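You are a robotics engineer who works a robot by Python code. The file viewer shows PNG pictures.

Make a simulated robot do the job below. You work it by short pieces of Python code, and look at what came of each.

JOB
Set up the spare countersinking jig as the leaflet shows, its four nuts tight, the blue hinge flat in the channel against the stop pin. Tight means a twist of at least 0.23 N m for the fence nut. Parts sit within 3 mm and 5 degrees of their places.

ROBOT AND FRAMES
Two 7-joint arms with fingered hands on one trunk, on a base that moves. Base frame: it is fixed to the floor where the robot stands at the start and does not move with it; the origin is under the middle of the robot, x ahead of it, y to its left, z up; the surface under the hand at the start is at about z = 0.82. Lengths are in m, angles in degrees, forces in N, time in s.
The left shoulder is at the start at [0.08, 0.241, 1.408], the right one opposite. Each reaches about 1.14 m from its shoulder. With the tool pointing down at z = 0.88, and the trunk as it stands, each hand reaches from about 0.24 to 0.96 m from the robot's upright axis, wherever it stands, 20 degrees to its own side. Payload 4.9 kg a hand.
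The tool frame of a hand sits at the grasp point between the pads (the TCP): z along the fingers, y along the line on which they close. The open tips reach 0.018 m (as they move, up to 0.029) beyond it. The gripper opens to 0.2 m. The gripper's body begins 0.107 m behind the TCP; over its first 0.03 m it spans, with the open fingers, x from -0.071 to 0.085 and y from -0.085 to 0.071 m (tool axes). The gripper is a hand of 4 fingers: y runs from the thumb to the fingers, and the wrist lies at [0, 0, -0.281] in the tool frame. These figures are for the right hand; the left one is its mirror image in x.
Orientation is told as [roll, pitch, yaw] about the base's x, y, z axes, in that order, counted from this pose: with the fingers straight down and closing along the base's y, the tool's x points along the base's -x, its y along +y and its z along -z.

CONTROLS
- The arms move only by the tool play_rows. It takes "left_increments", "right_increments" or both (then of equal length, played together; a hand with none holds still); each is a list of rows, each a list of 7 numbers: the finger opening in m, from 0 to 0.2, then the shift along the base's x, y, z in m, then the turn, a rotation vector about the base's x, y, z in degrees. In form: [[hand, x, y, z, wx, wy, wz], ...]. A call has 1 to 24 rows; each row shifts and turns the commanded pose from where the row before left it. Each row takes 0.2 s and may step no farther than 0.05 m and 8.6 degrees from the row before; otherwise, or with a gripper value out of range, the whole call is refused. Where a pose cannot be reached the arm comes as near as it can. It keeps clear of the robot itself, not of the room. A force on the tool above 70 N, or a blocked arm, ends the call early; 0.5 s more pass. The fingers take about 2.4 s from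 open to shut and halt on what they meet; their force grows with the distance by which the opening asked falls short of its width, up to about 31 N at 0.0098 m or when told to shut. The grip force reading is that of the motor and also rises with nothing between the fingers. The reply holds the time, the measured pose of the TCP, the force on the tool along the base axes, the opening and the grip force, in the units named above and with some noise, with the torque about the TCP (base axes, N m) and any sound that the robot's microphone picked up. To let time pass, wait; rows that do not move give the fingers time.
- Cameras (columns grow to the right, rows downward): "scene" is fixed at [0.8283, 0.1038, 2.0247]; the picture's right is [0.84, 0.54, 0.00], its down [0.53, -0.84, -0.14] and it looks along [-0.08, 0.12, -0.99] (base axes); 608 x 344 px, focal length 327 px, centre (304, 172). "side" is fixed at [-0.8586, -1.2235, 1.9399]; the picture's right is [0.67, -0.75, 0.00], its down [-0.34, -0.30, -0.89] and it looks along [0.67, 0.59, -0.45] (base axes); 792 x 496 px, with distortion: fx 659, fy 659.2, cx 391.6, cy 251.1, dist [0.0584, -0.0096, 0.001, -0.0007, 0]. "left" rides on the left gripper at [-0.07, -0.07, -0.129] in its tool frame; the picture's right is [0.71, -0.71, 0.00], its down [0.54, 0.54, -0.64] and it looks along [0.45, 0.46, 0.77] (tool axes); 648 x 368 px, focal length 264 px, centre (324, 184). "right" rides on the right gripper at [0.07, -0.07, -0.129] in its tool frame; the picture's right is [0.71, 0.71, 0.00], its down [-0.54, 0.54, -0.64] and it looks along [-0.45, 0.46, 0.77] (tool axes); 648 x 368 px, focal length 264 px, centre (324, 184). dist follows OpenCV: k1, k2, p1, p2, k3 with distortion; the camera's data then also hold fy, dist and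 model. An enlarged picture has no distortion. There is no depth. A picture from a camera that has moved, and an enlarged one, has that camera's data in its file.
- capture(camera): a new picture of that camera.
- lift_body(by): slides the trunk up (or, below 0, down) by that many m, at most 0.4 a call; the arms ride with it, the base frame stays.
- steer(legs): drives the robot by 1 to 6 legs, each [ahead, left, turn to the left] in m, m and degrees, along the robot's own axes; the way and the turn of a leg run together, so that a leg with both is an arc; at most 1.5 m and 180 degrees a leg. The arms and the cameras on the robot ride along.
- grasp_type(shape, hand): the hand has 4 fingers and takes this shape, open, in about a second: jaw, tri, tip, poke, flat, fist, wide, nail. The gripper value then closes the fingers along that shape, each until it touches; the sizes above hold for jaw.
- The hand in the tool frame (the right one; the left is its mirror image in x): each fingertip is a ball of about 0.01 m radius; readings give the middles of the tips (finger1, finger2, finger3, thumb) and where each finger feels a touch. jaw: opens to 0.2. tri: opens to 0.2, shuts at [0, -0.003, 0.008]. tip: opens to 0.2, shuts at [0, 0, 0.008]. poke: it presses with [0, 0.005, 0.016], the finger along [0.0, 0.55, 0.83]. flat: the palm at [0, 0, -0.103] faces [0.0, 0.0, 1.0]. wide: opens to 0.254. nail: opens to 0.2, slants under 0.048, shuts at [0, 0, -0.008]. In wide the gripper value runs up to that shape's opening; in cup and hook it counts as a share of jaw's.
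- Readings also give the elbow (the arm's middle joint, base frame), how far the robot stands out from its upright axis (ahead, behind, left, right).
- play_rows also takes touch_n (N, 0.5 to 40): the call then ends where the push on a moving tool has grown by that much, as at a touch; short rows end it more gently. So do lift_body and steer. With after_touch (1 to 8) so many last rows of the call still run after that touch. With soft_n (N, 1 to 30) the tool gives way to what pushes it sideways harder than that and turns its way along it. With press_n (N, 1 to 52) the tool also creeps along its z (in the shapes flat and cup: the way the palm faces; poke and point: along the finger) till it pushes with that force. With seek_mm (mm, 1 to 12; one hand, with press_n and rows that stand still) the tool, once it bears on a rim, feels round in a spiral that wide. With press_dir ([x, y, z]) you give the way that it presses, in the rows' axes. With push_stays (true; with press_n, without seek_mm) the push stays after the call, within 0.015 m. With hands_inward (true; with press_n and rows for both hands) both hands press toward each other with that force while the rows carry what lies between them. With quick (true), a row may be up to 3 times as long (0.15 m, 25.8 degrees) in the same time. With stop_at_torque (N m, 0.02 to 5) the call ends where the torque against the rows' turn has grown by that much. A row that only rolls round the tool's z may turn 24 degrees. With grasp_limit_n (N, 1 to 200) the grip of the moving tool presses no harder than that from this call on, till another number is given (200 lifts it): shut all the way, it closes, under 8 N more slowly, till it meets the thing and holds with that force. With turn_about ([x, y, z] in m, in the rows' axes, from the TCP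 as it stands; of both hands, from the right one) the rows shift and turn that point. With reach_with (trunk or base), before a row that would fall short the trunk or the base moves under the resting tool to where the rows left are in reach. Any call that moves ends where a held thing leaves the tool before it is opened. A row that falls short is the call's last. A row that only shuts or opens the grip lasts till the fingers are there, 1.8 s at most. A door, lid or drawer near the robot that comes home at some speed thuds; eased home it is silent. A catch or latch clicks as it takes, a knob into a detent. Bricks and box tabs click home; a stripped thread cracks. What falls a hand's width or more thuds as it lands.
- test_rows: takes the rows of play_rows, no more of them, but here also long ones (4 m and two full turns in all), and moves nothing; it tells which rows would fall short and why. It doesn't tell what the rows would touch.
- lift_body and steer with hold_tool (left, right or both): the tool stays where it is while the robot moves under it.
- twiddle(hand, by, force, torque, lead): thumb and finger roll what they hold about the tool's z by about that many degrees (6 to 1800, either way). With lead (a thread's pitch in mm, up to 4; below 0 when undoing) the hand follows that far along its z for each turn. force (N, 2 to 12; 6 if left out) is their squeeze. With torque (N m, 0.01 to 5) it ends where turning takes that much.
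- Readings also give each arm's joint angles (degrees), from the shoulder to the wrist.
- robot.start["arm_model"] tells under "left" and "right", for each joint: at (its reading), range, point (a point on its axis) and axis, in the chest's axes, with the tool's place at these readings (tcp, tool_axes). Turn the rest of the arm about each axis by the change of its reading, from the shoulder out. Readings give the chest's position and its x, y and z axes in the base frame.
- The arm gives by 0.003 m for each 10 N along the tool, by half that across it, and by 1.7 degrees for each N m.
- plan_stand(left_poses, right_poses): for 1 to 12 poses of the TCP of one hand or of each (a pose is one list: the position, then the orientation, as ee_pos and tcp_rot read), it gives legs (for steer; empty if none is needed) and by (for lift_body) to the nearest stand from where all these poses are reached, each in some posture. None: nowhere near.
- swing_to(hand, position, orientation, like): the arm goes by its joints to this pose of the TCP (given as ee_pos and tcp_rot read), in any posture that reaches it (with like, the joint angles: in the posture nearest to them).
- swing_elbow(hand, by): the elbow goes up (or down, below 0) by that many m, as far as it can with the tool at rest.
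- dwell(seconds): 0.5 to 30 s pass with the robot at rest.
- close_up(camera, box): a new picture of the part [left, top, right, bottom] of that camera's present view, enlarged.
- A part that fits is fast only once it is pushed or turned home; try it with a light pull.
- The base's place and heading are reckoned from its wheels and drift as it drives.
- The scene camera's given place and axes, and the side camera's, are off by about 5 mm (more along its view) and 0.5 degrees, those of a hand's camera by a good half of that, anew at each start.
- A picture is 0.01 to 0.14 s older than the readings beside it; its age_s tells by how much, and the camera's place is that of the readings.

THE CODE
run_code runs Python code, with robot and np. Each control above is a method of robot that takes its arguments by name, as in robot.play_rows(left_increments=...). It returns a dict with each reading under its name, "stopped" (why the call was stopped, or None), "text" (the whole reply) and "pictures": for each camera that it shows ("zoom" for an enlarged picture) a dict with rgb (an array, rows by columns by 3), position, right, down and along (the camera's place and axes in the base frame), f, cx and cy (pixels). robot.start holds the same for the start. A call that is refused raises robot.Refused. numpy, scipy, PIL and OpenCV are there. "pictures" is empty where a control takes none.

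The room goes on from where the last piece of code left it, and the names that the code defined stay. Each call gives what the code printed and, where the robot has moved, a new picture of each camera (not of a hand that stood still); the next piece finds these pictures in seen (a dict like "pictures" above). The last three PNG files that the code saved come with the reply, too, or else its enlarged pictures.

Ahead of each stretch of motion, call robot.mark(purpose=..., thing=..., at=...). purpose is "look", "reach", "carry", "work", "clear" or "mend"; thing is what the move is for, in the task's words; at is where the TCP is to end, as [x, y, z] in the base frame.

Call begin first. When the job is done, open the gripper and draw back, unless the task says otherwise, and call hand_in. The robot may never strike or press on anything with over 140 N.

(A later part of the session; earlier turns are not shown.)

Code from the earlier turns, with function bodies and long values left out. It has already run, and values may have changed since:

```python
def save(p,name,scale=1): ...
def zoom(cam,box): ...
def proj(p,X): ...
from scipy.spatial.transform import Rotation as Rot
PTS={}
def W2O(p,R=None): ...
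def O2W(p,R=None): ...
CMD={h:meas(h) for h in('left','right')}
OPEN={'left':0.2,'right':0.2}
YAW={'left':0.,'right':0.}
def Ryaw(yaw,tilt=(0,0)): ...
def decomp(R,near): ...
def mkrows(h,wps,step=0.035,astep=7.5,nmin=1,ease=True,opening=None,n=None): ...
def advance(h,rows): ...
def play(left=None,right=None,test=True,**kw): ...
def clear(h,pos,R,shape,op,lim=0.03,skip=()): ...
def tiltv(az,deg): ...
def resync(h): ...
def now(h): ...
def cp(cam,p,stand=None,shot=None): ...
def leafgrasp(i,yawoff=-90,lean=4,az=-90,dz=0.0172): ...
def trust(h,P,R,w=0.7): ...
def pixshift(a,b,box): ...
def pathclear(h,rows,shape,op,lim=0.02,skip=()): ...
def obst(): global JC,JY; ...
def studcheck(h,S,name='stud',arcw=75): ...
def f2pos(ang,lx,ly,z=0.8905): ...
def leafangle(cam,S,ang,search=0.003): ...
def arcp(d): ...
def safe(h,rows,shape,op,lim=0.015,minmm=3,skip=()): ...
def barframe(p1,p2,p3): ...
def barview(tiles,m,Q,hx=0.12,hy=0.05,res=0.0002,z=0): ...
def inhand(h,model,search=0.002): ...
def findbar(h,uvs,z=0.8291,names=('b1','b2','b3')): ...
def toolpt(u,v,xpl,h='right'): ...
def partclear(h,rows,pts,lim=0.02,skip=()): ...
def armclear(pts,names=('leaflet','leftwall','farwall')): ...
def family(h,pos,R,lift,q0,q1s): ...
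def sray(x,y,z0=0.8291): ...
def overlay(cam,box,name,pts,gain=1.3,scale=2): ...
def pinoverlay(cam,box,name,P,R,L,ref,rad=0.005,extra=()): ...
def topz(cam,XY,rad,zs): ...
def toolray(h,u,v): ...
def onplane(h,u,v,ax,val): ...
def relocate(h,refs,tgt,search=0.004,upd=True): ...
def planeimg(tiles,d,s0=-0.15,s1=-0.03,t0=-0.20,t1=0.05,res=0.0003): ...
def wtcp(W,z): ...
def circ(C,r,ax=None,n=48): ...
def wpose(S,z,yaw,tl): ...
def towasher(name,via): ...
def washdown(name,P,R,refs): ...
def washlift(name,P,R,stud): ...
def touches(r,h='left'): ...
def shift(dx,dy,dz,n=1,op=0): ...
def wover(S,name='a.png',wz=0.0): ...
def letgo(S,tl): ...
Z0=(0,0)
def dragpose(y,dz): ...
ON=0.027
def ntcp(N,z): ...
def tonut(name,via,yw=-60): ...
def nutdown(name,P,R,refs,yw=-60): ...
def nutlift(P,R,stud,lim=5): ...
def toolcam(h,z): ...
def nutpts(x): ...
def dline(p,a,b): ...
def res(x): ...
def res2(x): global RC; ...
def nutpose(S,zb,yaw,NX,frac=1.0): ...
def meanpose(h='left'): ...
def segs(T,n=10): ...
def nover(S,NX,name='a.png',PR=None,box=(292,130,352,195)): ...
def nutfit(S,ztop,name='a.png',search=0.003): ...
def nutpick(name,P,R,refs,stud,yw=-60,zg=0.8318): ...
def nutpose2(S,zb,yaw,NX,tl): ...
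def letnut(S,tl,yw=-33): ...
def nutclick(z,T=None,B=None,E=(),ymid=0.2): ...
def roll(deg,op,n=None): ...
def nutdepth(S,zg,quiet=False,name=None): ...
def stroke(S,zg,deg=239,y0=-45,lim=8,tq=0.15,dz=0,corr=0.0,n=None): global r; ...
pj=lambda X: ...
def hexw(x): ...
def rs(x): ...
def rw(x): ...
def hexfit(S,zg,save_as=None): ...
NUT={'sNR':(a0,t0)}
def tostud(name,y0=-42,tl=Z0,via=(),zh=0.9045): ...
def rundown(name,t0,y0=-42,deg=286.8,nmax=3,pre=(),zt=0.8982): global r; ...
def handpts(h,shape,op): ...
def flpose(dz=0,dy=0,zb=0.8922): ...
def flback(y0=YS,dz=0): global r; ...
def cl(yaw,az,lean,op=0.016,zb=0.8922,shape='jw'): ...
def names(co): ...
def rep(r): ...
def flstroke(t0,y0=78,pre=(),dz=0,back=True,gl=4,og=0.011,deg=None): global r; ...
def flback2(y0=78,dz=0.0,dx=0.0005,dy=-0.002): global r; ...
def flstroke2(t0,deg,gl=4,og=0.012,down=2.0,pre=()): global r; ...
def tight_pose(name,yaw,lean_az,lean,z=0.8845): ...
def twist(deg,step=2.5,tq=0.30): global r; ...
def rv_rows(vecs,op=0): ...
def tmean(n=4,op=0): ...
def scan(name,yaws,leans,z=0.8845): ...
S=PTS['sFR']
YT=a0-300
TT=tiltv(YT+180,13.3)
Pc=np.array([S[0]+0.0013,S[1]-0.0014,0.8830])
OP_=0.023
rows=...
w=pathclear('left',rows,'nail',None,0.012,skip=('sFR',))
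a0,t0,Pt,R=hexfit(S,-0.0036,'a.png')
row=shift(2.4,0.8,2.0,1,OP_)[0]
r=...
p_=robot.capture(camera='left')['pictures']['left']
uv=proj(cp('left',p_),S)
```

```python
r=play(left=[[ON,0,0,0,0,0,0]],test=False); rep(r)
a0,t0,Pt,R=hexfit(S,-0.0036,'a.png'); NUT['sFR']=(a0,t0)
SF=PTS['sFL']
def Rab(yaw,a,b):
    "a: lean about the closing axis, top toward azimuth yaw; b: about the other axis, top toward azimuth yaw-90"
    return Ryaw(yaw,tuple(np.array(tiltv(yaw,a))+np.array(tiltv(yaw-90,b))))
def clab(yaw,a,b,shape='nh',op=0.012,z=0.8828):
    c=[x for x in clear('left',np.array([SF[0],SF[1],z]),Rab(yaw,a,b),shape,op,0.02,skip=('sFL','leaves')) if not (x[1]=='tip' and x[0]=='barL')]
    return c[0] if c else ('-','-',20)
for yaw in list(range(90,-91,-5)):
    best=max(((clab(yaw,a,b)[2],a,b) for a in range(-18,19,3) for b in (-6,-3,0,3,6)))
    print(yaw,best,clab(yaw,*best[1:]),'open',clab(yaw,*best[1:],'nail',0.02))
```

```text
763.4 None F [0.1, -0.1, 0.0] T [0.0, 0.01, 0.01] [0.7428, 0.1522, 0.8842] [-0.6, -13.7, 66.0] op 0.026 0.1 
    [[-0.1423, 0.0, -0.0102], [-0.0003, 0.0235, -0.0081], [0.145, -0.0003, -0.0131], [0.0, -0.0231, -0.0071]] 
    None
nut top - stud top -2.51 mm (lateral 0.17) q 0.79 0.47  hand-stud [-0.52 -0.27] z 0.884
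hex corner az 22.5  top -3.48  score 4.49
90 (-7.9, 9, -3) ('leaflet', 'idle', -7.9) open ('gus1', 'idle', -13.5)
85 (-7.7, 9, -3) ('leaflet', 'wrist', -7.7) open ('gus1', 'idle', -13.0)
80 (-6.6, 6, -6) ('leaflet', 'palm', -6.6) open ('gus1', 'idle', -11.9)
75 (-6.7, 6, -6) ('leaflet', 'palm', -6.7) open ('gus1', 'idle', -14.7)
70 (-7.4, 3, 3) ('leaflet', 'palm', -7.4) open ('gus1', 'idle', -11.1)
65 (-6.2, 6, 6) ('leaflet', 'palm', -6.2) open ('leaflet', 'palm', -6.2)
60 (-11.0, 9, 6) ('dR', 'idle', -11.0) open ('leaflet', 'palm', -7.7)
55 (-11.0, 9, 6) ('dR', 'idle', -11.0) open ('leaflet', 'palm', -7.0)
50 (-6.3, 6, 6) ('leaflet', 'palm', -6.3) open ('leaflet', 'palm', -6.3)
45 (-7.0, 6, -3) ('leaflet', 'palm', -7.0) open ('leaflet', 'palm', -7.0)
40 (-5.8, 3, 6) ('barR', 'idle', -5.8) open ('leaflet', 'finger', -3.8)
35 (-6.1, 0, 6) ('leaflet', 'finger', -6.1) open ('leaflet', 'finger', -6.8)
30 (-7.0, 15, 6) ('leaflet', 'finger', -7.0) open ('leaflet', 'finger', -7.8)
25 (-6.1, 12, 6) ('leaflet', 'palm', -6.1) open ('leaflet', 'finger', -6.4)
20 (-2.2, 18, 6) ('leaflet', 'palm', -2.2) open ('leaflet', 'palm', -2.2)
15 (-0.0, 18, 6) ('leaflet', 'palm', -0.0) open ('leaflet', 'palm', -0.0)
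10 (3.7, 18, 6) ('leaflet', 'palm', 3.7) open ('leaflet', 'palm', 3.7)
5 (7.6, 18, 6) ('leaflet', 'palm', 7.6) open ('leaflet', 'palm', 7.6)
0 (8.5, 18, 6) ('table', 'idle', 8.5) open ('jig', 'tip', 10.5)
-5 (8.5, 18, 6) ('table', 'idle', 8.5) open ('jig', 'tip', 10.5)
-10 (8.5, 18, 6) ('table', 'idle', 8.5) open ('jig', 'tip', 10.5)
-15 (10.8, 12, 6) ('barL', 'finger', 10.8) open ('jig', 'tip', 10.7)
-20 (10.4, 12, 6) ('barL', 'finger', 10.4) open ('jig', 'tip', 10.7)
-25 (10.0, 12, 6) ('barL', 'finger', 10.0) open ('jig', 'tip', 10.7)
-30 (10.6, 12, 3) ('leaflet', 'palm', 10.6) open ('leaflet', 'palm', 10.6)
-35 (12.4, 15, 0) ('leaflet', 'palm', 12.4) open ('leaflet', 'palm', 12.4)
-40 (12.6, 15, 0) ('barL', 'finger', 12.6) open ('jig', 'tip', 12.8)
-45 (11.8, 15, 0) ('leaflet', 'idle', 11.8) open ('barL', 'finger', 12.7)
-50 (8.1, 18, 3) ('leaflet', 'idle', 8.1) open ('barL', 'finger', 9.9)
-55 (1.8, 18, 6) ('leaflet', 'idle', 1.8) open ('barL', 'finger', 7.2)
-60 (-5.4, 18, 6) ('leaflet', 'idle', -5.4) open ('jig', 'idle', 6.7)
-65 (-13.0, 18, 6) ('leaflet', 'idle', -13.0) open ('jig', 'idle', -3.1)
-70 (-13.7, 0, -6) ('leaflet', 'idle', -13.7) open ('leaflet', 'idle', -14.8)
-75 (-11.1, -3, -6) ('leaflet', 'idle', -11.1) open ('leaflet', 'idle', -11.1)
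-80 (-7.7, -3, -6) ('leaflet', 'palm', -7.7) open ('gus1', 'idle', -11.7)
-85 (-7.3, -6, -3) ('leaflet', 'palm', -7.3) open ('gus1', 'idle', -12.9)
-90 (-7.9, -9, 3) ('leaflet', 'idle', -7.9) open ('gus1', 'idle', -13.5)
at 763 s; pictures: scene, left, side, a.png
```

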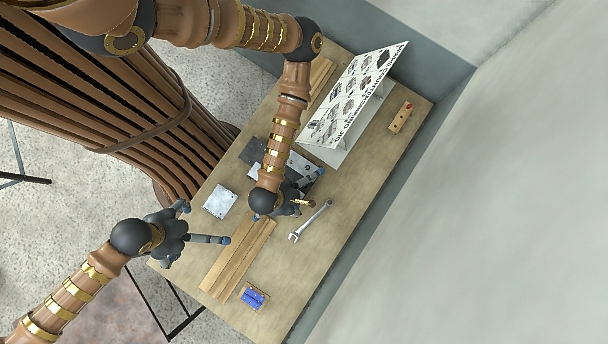

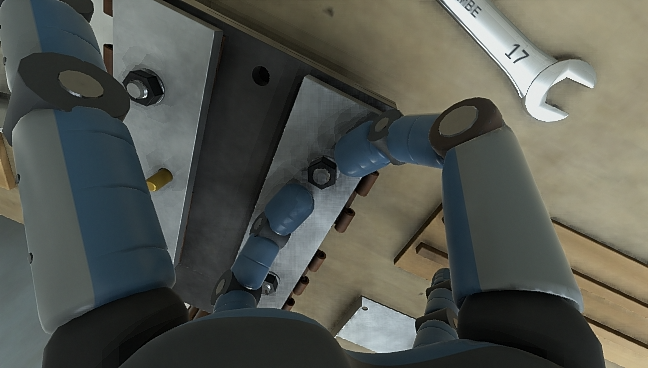

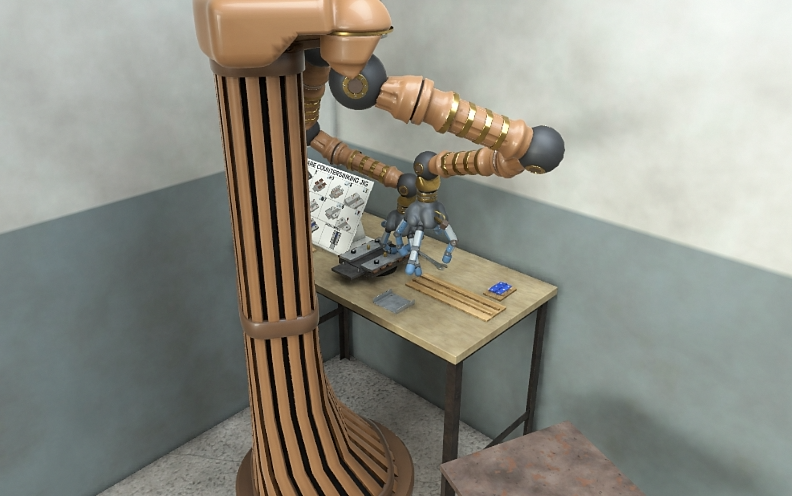

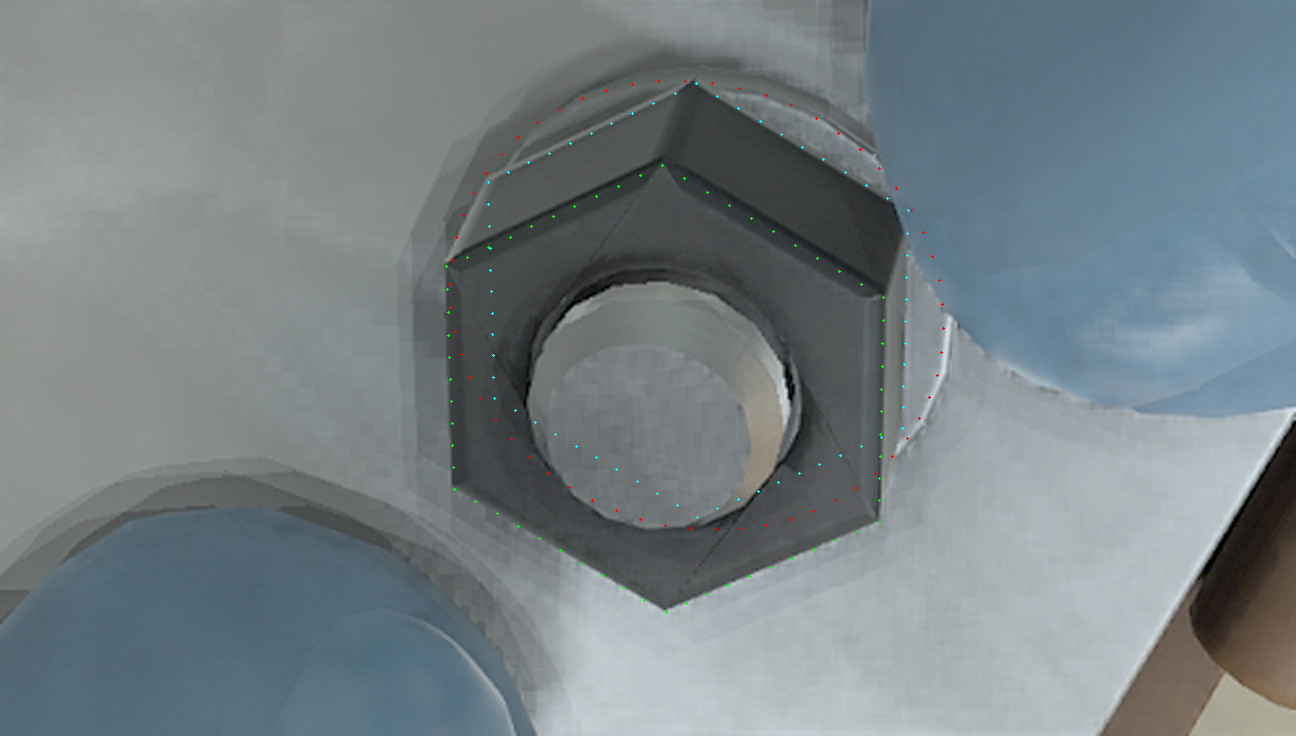

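```python
S=SF; YT=-30
def tab(yaw,a,b): return tuple(np.array(tiltv(yaw,a))+np.array(tiltv(yaw-90,b)))
robot.mark(purpose='reach',thing='nut',at=list(W2O([S[0],S[1],0.883])))
P0_=O2W(*CMD['left'])[0]; tl0=decomp(O2W(*CMD['left'])[1],YAW['left'])[1]
cm=(CMD['left'][0].copy(),CMD['left'][1].copy()); ya_=YAW['left']; op_=OPEN['left']
rows1=mkrows('left',[(P0_+[0,0,0.02],ya_+2,tl0*0.85,ON),((0.748,0.152,0.925),ya_+14,Z0,ON)],step=0.015,astep=8.3,ease=False)
w1=pathclear('left',rows1,'nail',None,0.015,skip=('sFR','leaves')); advance('left',rows1)
rows2=roll(YAW['left']+54,ON); w2=pathclear('left',rows2,'nail',None,0.02); advance('left',rows2)
TT=tab(YT,16,4); PT=np.array([S[0],S[1],0.8828])
rows3=mkrows('left',[((0.748,0.205,0.925),-38,tab(-38,10,3),ON),((0.745,0.255,0.912),-31,tab(-31,15,4),ON),(PT+[0.0005,-0.0015,0.0125],YT,TT,ON)],step=0.022,astep=8.3,ease='soft')
w3=pathclear('left',rows3,'nail',None,0.015)
CMD['left']=cm; YAW['left']=ya_; OPEN['left']=op_
print(len(rows1),len(rows2),len(rows3),w1,w2,w3,sep='\n')
allr=rows1+rows2+rows3
t_=robot.test_rows(left_increments=allr[:24]); print(t_['text'])
```

```text
5
10
7
{('dR', 'finger'): (7.0, 0), ('dR', 'tip'): (7.5, 0), ('barR', 'tip'): (9.6, 0)}
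{}
{('sFL', 'tip'): (8.3, 6), ('barL', 'tip'): (11.2, 6), ('leaves', 'tip'): (14.9, 6)}
every row is in reach
left fingertips at the last pose, as now bent (base frame): [[0.868, 0.197, 0.867], [0.762, 0.285, 0.906], [0.63, 0.334, 0.949], [0.738, 0.246, 0.902]]
at 763 s; pictures: scene, side
```

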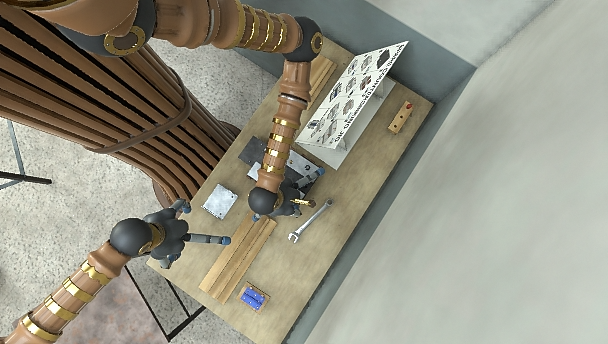

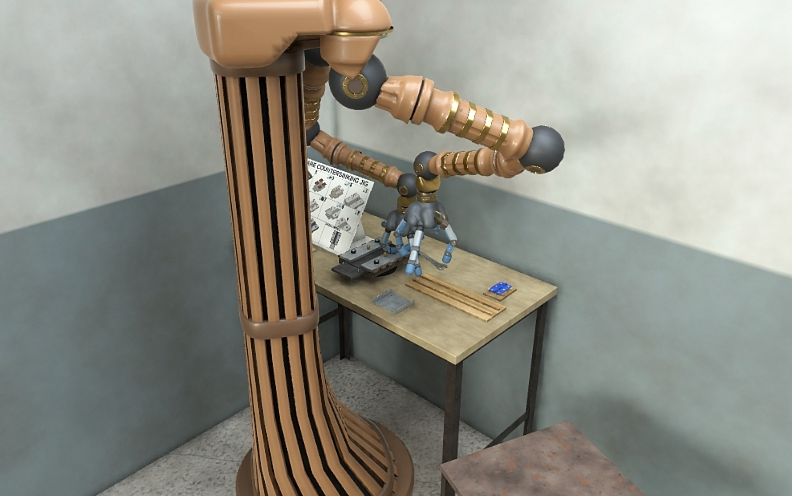

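```python
r=play(left=allr+[[ON,0,0,0,0,0,0]]); rep(r); print(r['left_joint angles'],r['left_elbow'],r.get("left joints allow a turn about the tool's z of"))
a0,t0,Pt,R=hexfit(S,-0.0035,'a.png'); print(YAW,O2W(*CMD['left'])[0]-S,decomp(R,YT),TT)
```

```text
768.5 None F [0.2, 0.4, 0.3] T [-0.01, -0.03, 0.03] [0.7482, 0.2674, 0.8966] [3.6, 16.1, -30.0] op 0.0263 0.1 
    [[-0.1466, -0.0002, -0.0133], [-0.0003, 0.0235, -0.0081], [0.146, -0.0003, -0.0123], [0.0, -0.0231, -0.0071]] 
    None
[3.7, -14.1, 24.8, 106.2, -4.2, -106.3, 64.1] [0.3883, 0.2555, 1.1855] [300.0, -110.0]
nut top - stud top -2.95 mm (lateral -0.13) q 0.97 0.57  hand-stud [ 2.45 -3.29] z 0.8966
hex corner az 31.5  top -3.69  score 4.27
{'left': np.float64(-29.999999999999993), 'right': np.float64(22.000000000000007)} [ 0.0005 -0.0015  0.0051] (np.float64(-29.80815679870342), array([11.0025, 12.2572])) (np.float64(11.464101615137753), np.float64(11.856406460551021))
at 768 s; pictures: scene, left, side, a.png
```

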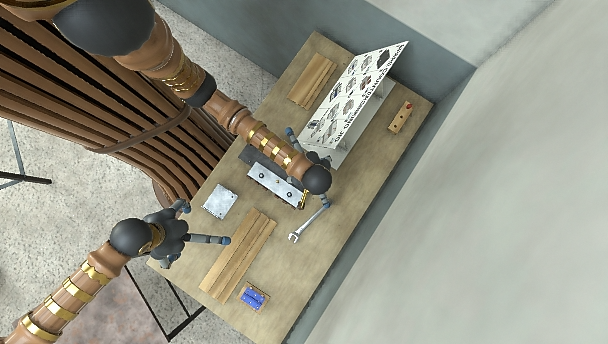

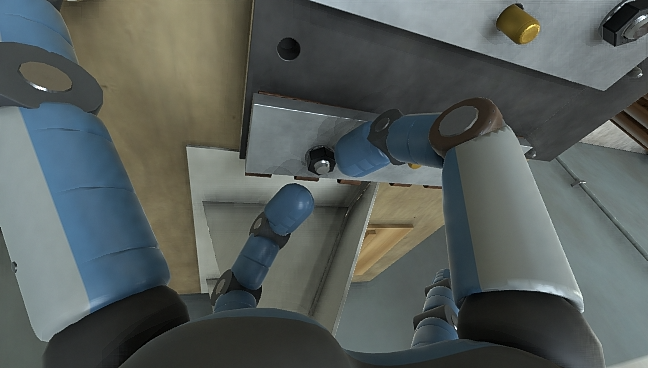

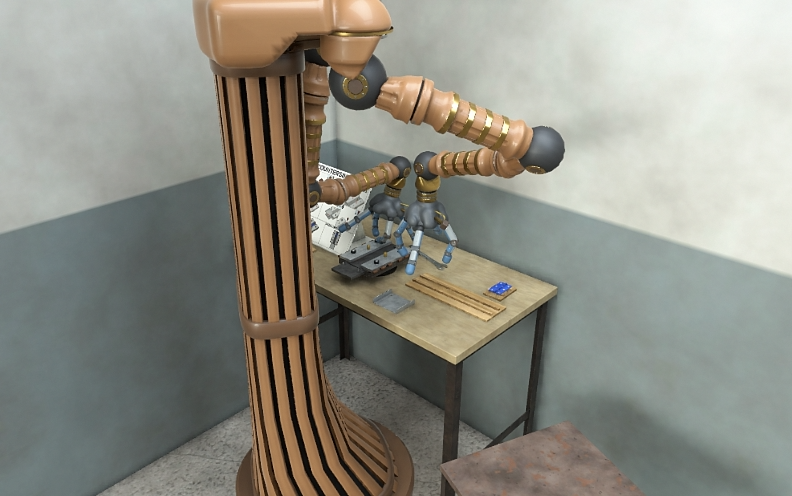

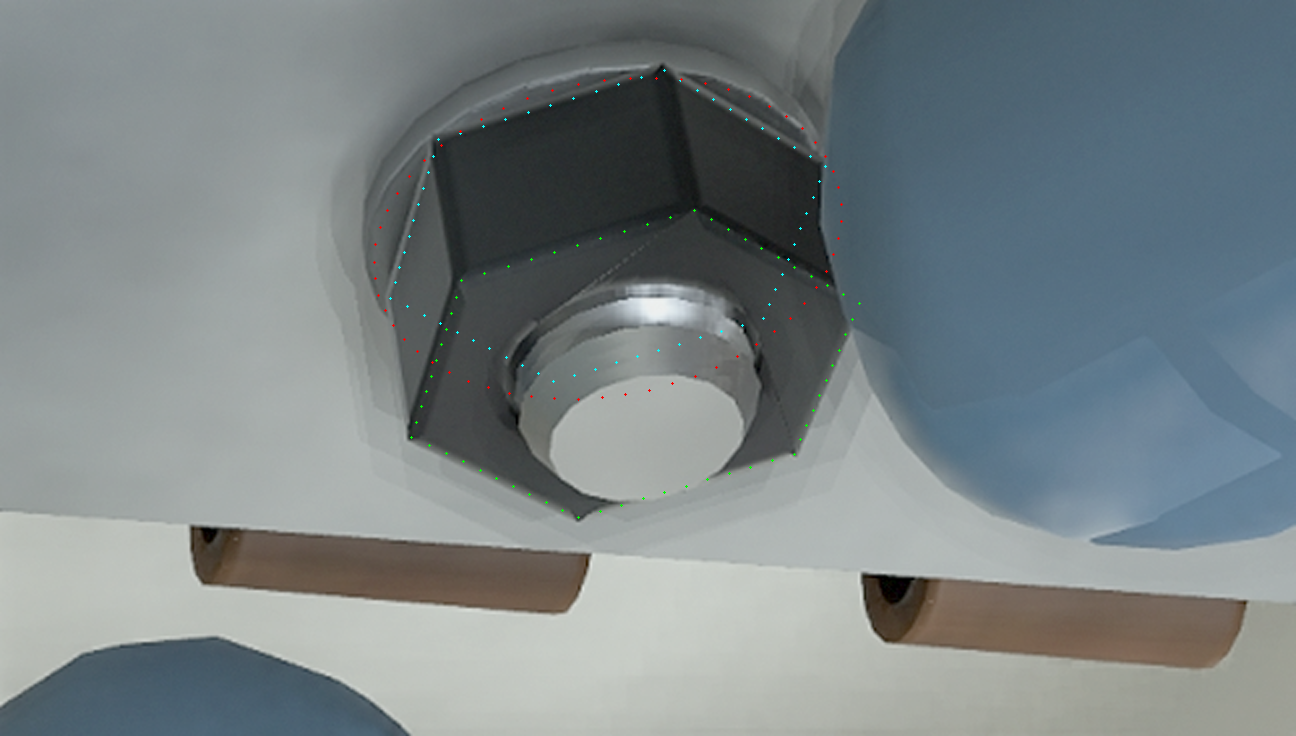

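```python
robot.mark(purpose='work',thing='nut',at=list(W2O([S[0],S[1],0.883])))
r=play(left=shift(-2.0,2.8,-6,1,ON)+shift(0,0,-7.4,2,0.023),touch_n=5); rep(r)
a0,t0,Pt,R=hexfit(S,-0.0035,'a.png')
for d in (0,10,18,21,24):
    Rn=Rot.from_rotvec([0,0,np.radians(-d)]).as_matrix()@R
    print(d,[x for x in clear('left',np.array([S[0],S[1],0.883]),Rn,'nh',0.012,0.012,skip=('sFL','leaves'))])
```

```text
769.6 None F [-0.7, -0.4, -0.9] T [-0.05, 0.05, 0.04] [0.7476, 0.2699, 0.8825] [3.6, 16.1, -30.0] op 0.0221 0.1 
    [[-0.1451, 0.0003, -0.0127], [-0.0002, 0.0215, -0.0085], [0.1436, -0.0003, -0.0108], [-0.0007, -0.0211, -0.0082]] 
    None
nut top - stud top -2.98 mm (lateral -0.33) q 0.96 0.62  hand-stud [0.1  1.88] z 0.8821
hex corner az 32.0  top -3.56  score 3.20
0 [('barL', 'tip', -0.5), ('spanner', 'idle', 9.1), ('barL', 'finger', 11.2), ('jig', 'tip', 12.0)]
10 [('barL', 'tip', -0.5), ('barL', 'finger', 10.4), ('jig', 'tip', 12.0)]
18 [('barL', 'tip', -0.5), ('leaflet', 'idle', 9.6), ('barL', 'finger', 10.0), ('jig', 'tip', 12.0)]
21 [('barL', 'tip', -0.5), ('leaflet', 'idle', 5.7), ('barL', 'finger', 10.0), ('jig', 'tip', 12.0)]
24 [('barL', 'tip', -0.5), ('leaflet', 'idle', 1.6), ('jig', 'idle', 7.8), ('barL', 'finger', 10.0), ('jig', 'tip', 12.0)]
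at 770 s; pictures: scene, left, side, a.png
```

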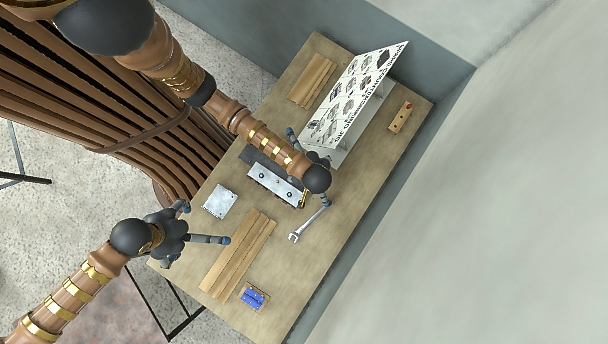

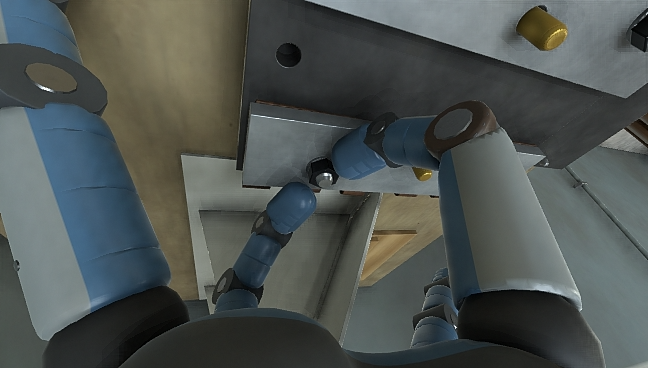

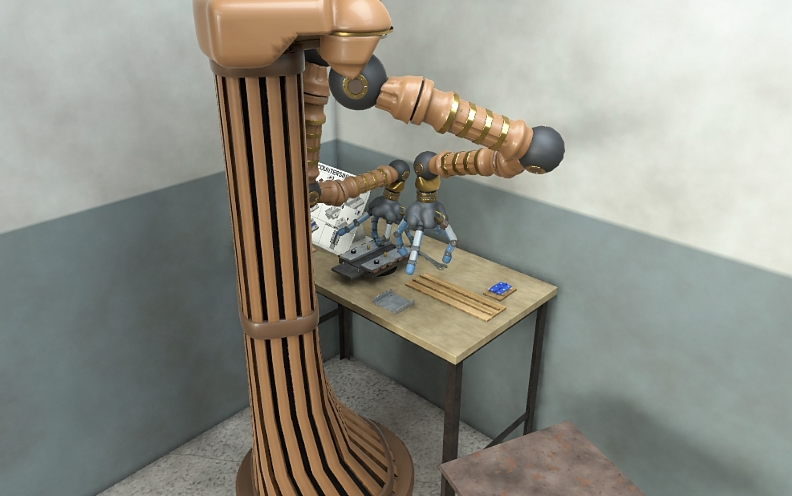

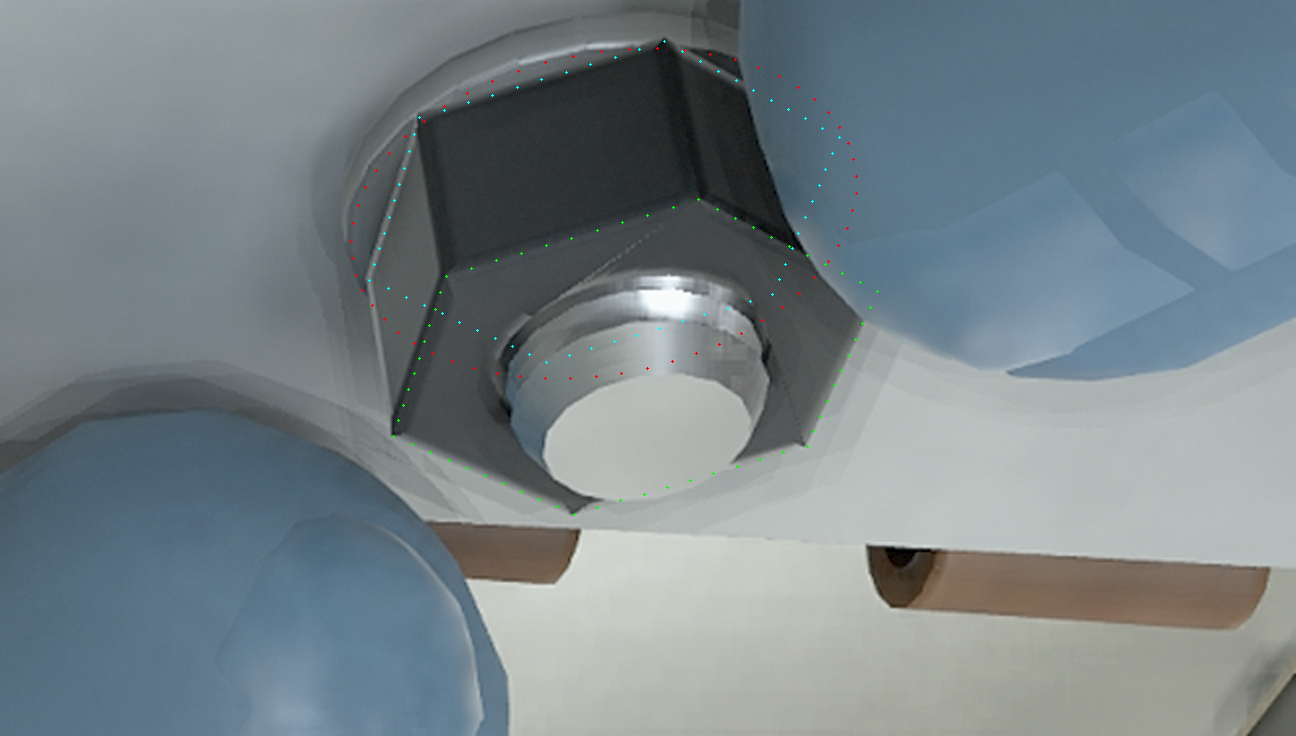

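```python
r=play(left=shift(0.2,-1.2,0.4,1,0.023)+[[0,0,0,0,0,0,0]]*8,grasp_limit_n=32,test=False); rep(r)
if r['left_finger_force']>12:
    r=play(left=[[0,0,0,0,0,0,-3]]*7,stop_at_torque=0.34); rep(r); print(YAW,decomp(now('left')[1],YAW['left']))
    tq=tmean(2)
p_=robot.capture(camera='left')['pictures']['left']; uv=proj(cp('left',p_),S)
save(zoom('left',(uv[0]-50,uv[1]-40,uv[0]+50,uv[1]+30)),'a.png',2)
```

```text
772.3 None F [0.4, -0.4, 1.5] T [-0.02, 0.01, 0.03] [0.7458, 0.2691, 0.8835] [3.6, 16.1, -30.0] op 0.0101 30.6 
    [[-0.116, -0.0003, 0.0066], [-0.0001, 0.0136, -0.008], [0.119, 0.0002, 0.0055], [-0.0003, -0.0132, -0.0079]] 
    [None, [-0.0039, 0.0097, -0.0007], None, [-0.0008, -0.008, 0.0003]]
774.0 None F [0.2, 3.3, 2.6] T [-0.02, -0.02, 0.1] [0.7459, 0.2693, 0.8834] [3.7, 16.0, -50.7] op 0.01 30.6 
    [[-0.116, -0.0003, 0.0066], [-0.0001, 0.0164, -0.008], [0.1149, 0.0001, 0.0063], [-0.0003, -0.0132, -0.0079]] 
    [None, [-0.0022, 0.0086, 0.0003], None, [0.0, -0.0083, 0.0005]]
{'left': np.float64(-50.99999999999999), 'right': np.float64(22.000000000000007)} (np.float64(-50.55441202184644), array([14.6109,  7.283 ]))
torque [0.01  0.005 0.09 ] [0.08 0.1 ] t 774.5 [None, [-0.0027, 0.0094, -0.0003], None, [0.0005, -0.0084, 0.0]]
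at 775 s; pictures: scene, left, side, a.png
```

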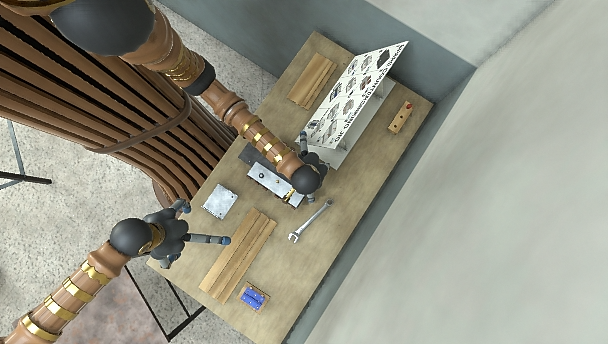

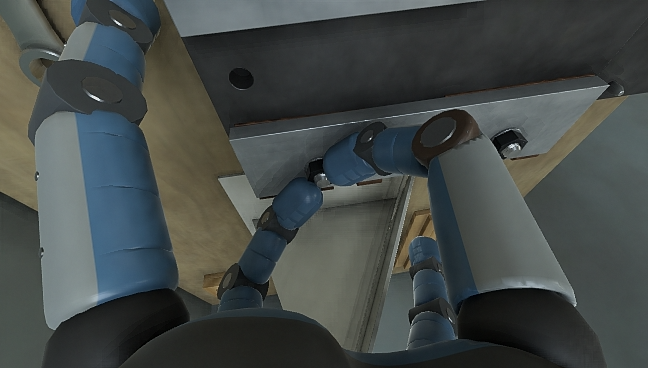

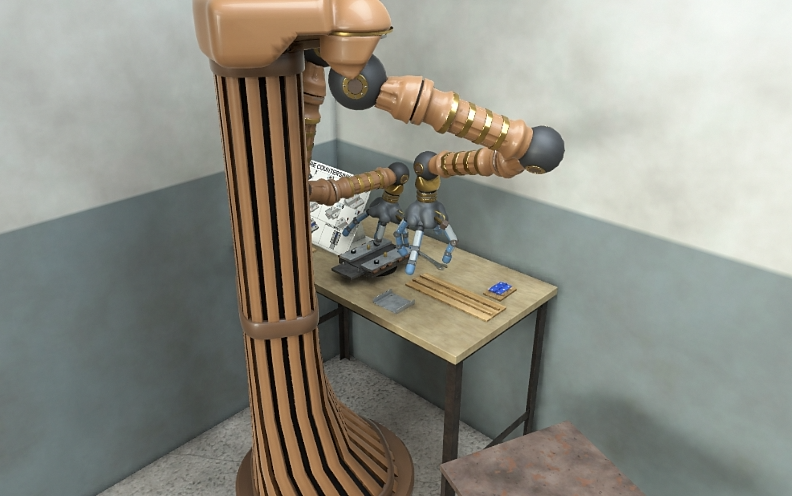

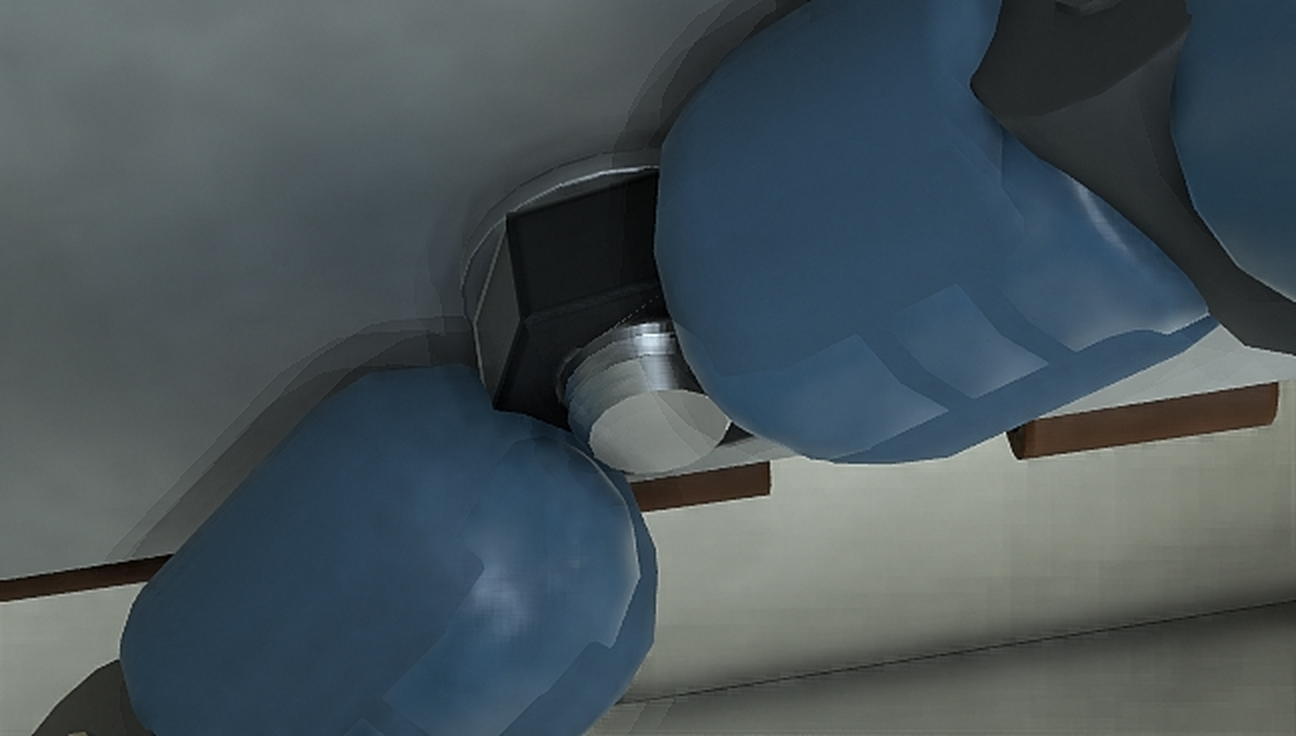

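```python
r=play(left=[[0.024,0,0,0,0,0,0]],test=False); rep(r)
a0,t0,Pt,R=hexfit(S,-0.0036,'a.png'); NUT['sFL']=(a0,t0)
YT=min(a0-2,7.0); Pc=O2W(*CMD['left'])[0]; print(Pc-S,YT)
rows=mkrows('left',[(Pc+[0,0,0.002],-40,tab(-40,16,4.5),0.025),(Pc+[0,0,0.002],-15,tab(-15,16.5,6),0.025),(Pc+[0,-0.0005,0.001],YT,tab(YT,17.5,6.5),0.024)],step=0.02,astep=8.0,ease='soft')
w=pathclear('left',rows,'nail',None,0.012,skip=('sFL','leaves')); print(len(rows),w)
print(robot.test_rows(left_increments=rows)['text'])
for d in (0,5,10,20,30,40):
    print(d,[x for x in clear('left',np.array([S[0],S[1],0.883]),Rab(YT-d,17.5,6.5),'nh',0.012,0.012,skip=('sFL','leaves'))])
```

```text
776.0 None F [-0.4, 0.4, -0.3] T [0.01, -0.02, 0.04] [0.7455, 0.2681, 0.8827] [3.6, 15.9, -50.8] op 0.0237 0.1 
    [[-0.1439, 0.0002, -0.0098], [0.0001, 0.0231, -0.008], [0.1461, 0.0, -0.0122], [-0.0009, -0.0217, -0.0071]] 
    None
nut top - stud top -2.92 mm (lateral -0.07) q 0.83 0.50  hand-stud [-0.86 -1.33] z 0.8831
hex corner az 11.0  top -3.66  score 3.81
[-0.0013  0.0001 -0.0079] 7.0
11 {('barL', 'tip'): (-1.8, 10), ('barL', 'finger'): (9.1, 0), ('jig', 'tip'): (10.7, 10), ('leaflet', 'palm'): (7.1, 10)}
every row is in reach
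left fingertips at the last pose, as now bent (base frame): [[0.886, 0.285, 0.852], [0.747, 0.289, 0.895], [0.613, 0.249, 0.94], [0.751, 0.247, 0.889]]
0 [('barL', 'tip', -1.4), ('leaflet', 'palm', 7.2), ('table', 'idle', 9.7), ('barL', 'finger', 9.7), ('jig', 'tip', 11.0)]
5 [('barL', 'tip', -1.4), ('table', 'idle', 9.7), ('barL', 'finger', 10.1), ('leaflet', 'palm', 10.4), ('sNL', 'idle', 10.6), ('jig', 'tip', 11.0)]
10 [('barL', 'tip', -1.4), ('table', 'idle', 9.7), ('sNL', 'idle', 10.3), ('barL', 'finger', 10.4), ('jig', 'tip', 11.0)]
20 [('barL', 'tip', -1.4), ('spanner', 'idle', 6.1), ('table', 'idle', 9.7), ('barL', 'finger', 10.5), ('jig', 'tip', 11.0)]
30 [('barL', 'tip', -1.4), ('spanner', 'idle', 4.8), ('table', 'idle', 9.7), ('barL', 'finger', 9.9), ('jig', 'tip', 11.0)]
40 [('barL', 'tip', -1.4), ('barL', 'finger', 8.9), ('spanner', 'idle', 9.5), ('table', 'idle', 9.7), ('jig', 'tip', 11.0)]
at 776 s; pictures: scene, left, side, a.png
```

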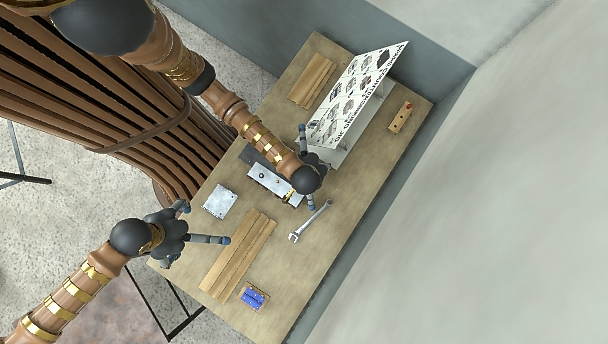

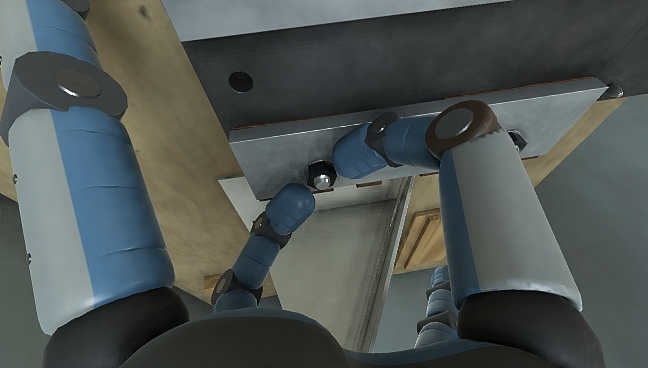

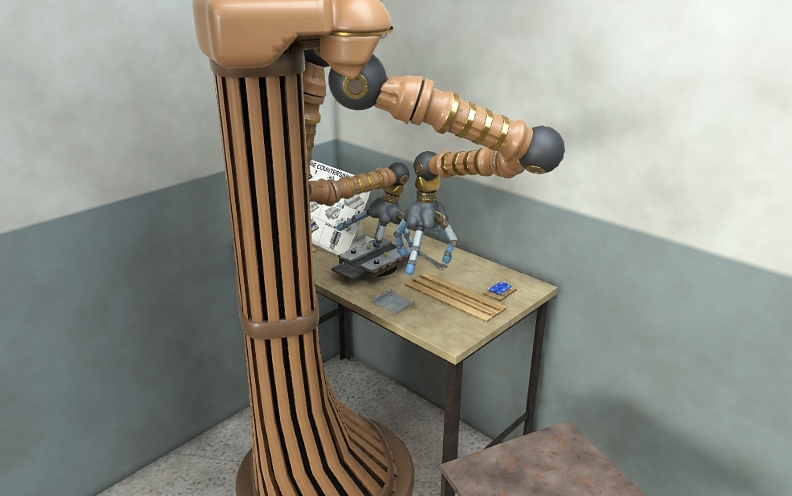

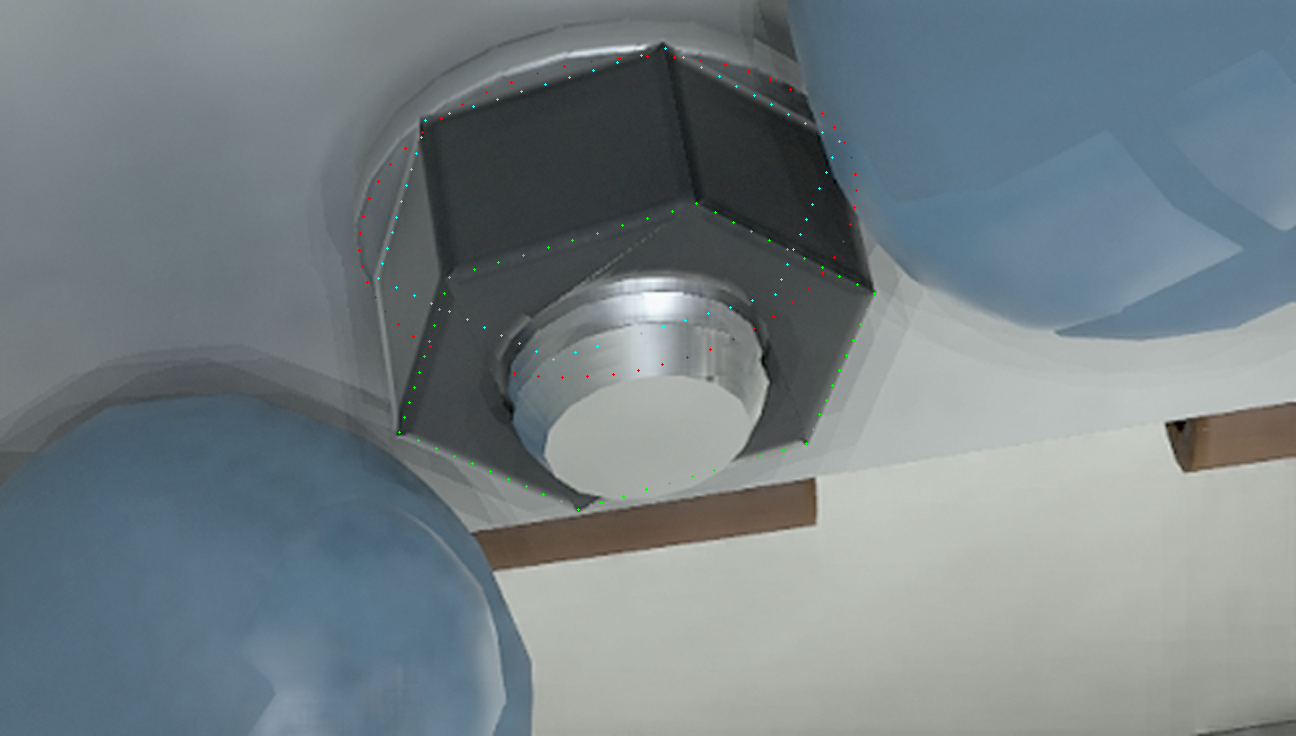

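```python
rows=mkrows('left',[(Pc+[0.0004,0,0.002],-40,tab(-40,16,4.5),0.025),(Pc+[0.0004,0,0.0025],-15,tab(-15,16.3,5.5),0.025),(Pc+[0.0006,0,0.0013],YT,tab(YT,16.7,6.2),0.024)],step=0.02,astep=8.0,ease='soft')
w=pathclear('left',rows,'nail',None,0.012,skip=('sFL','leaves')); print(len(rows),w)
r=play(left=rows+[[0.024,0,0,0,0,0,0]]); rep(r)
a0,t0,Pt,R=hexfit(S,-0.0036,'a.png'); print(decomp(R,YT),clear('left',Pt,R,'nh',0.012,0.012,skip=('sFL','leaves')))
```

```text
11 {('barL', 'tip'): (-1.5, 0), ('barL', 'finger'): (9.1, 0), ('jig', 'tip'): (11.0, 0), ('leaflet', 'palm'): (5.6, 10)}
778.8 None F [0.4, -0.2, 0.4] T [-0.01, -0.02, -0.01] [0.7474, 0.2693, 0.8851] [6.1, 16.5, 7.5] op 0.0244 0.2 
    [[-0.1463, 0.0002, -0.0124], [0.0001, 0.0231, -0.008], [0.1434, 0.0, -0.0112], [-0.0004, -0.0216, -0.0079]] 
    None
nut top - stud top -3.09 mm (lateral -0.30) q 0.86 0.57  hand-stud [ 1.17 -0.18] z 0.885
hex corner az 12.0  top -3.72  score 3.63
(np.float64(7.19514104219757), array([ 3.7917, 17.2199])) [('barL', 'tip', 0.8), ('leaflet', 'palm', 5.1)]
at 779 s; pictures: scene, left, side, a.png
```

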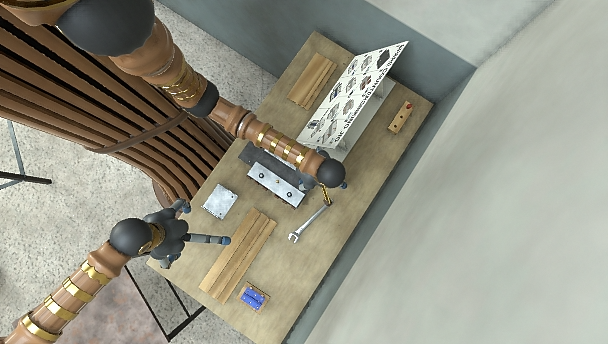

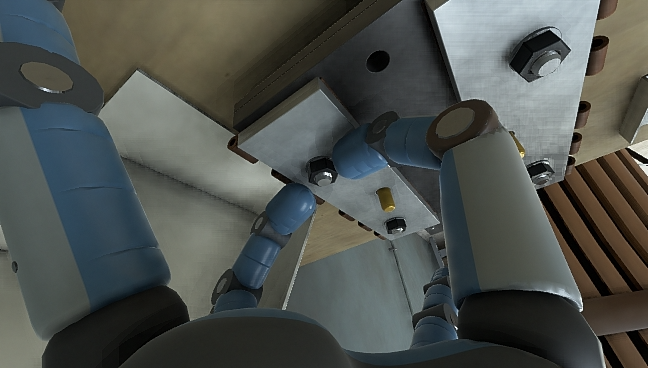

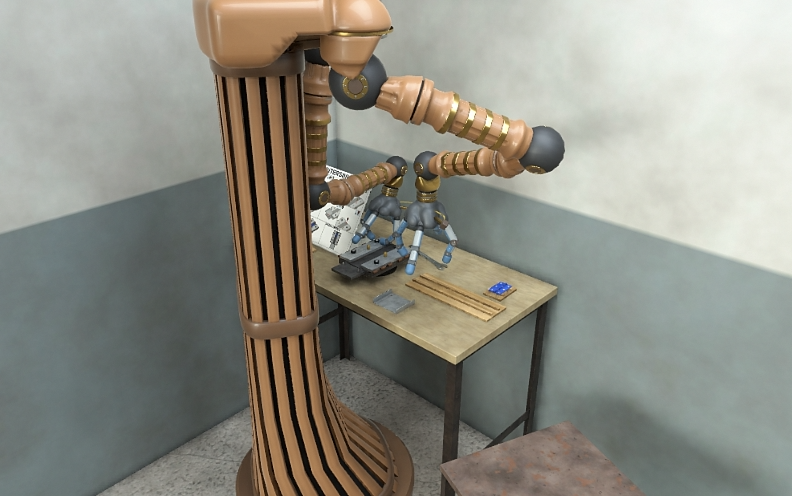

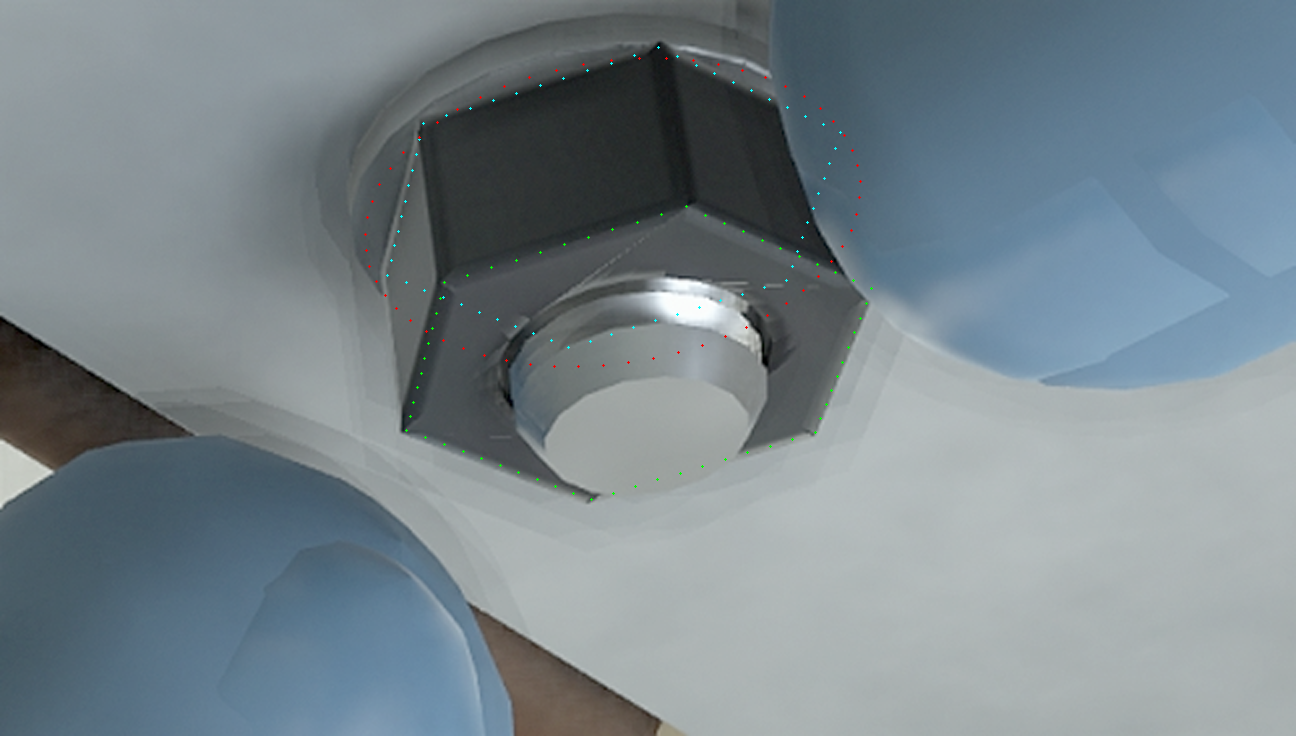

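```python
r=play(left=shift(-0.9,0.1,-2.0,1,0.024)+[[0.024,0,0,0,0,0,0]]+[[0,0,0,0,0,0,0]]*8,grasp_limit_n=32,test=False); rep(r)
if r['left_finger_force']>20:
    r=play(left=[[0,0,0,0,0,0,-2.5]]*12,stop_at_torque=0.33); rep(r); print(YAW,decomp(now('left')[1],YAW['left']))
    tq=tmean(3)
p_=robot.capture(camera='left')['pictures']['left']; uv=proj(cp('left',p_),S)
save(zoom('left',(uv[0]-50,uv[1]-40,uv[0]+50,uv[1]+30)),'a.png',2)
```

```text
781.5 None F [-0.3, -0.9, 2.3] T [-0.02, 0.0, 0.04] [0.748, 0.268, 0.8842] [6.1, 16.5, 7.5] op 0.0108 31.3 
    [[-0.1156, 0.0006, 0.005], [0.0004, 0.0146, -0.0098], [0.1234, -0.0005, 0.0039], [0.0001, -0.0148, -0.0077]] 
    [None, [-0.0011, 0.0092, -0.0011], None, [-0.0001, -0.008, -0.0001]]
784.2 None F [0.7, -2.2, 2.7] T [0.05, -0.08, 0.15] [0.7482, 0.2681, 0.8842] [5.9, 16.7, -22.2] op 0.0108 30.9 
    [[-0.1158, 0.0002, 0.0058], [-0.0004, 0.015, -0.0089], [0.1241, 0.0001, 0.0039], [0.0001, -0.0148, -0.0077]] 
    [None, [-0.0039, 0.0094, -0.0009], None, [0.0028, -0.0084, 0.0009]]
{'left': np.float64(-23.00000000000001), 'right': np.float64(22.000000000000007)} (np.float64(-22.48025922211987), array([11.6544, 13.2011]))
torque [ 0.03  -0.04   0.103] [0.12 0.09 0.1 ] t 785.2 [None, [-0.0029, 0.0094, -0.0005], None, [0.0027, -0.0078, 0.0009]]
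at 785 s; pictures: scene, left, side, a.png
```

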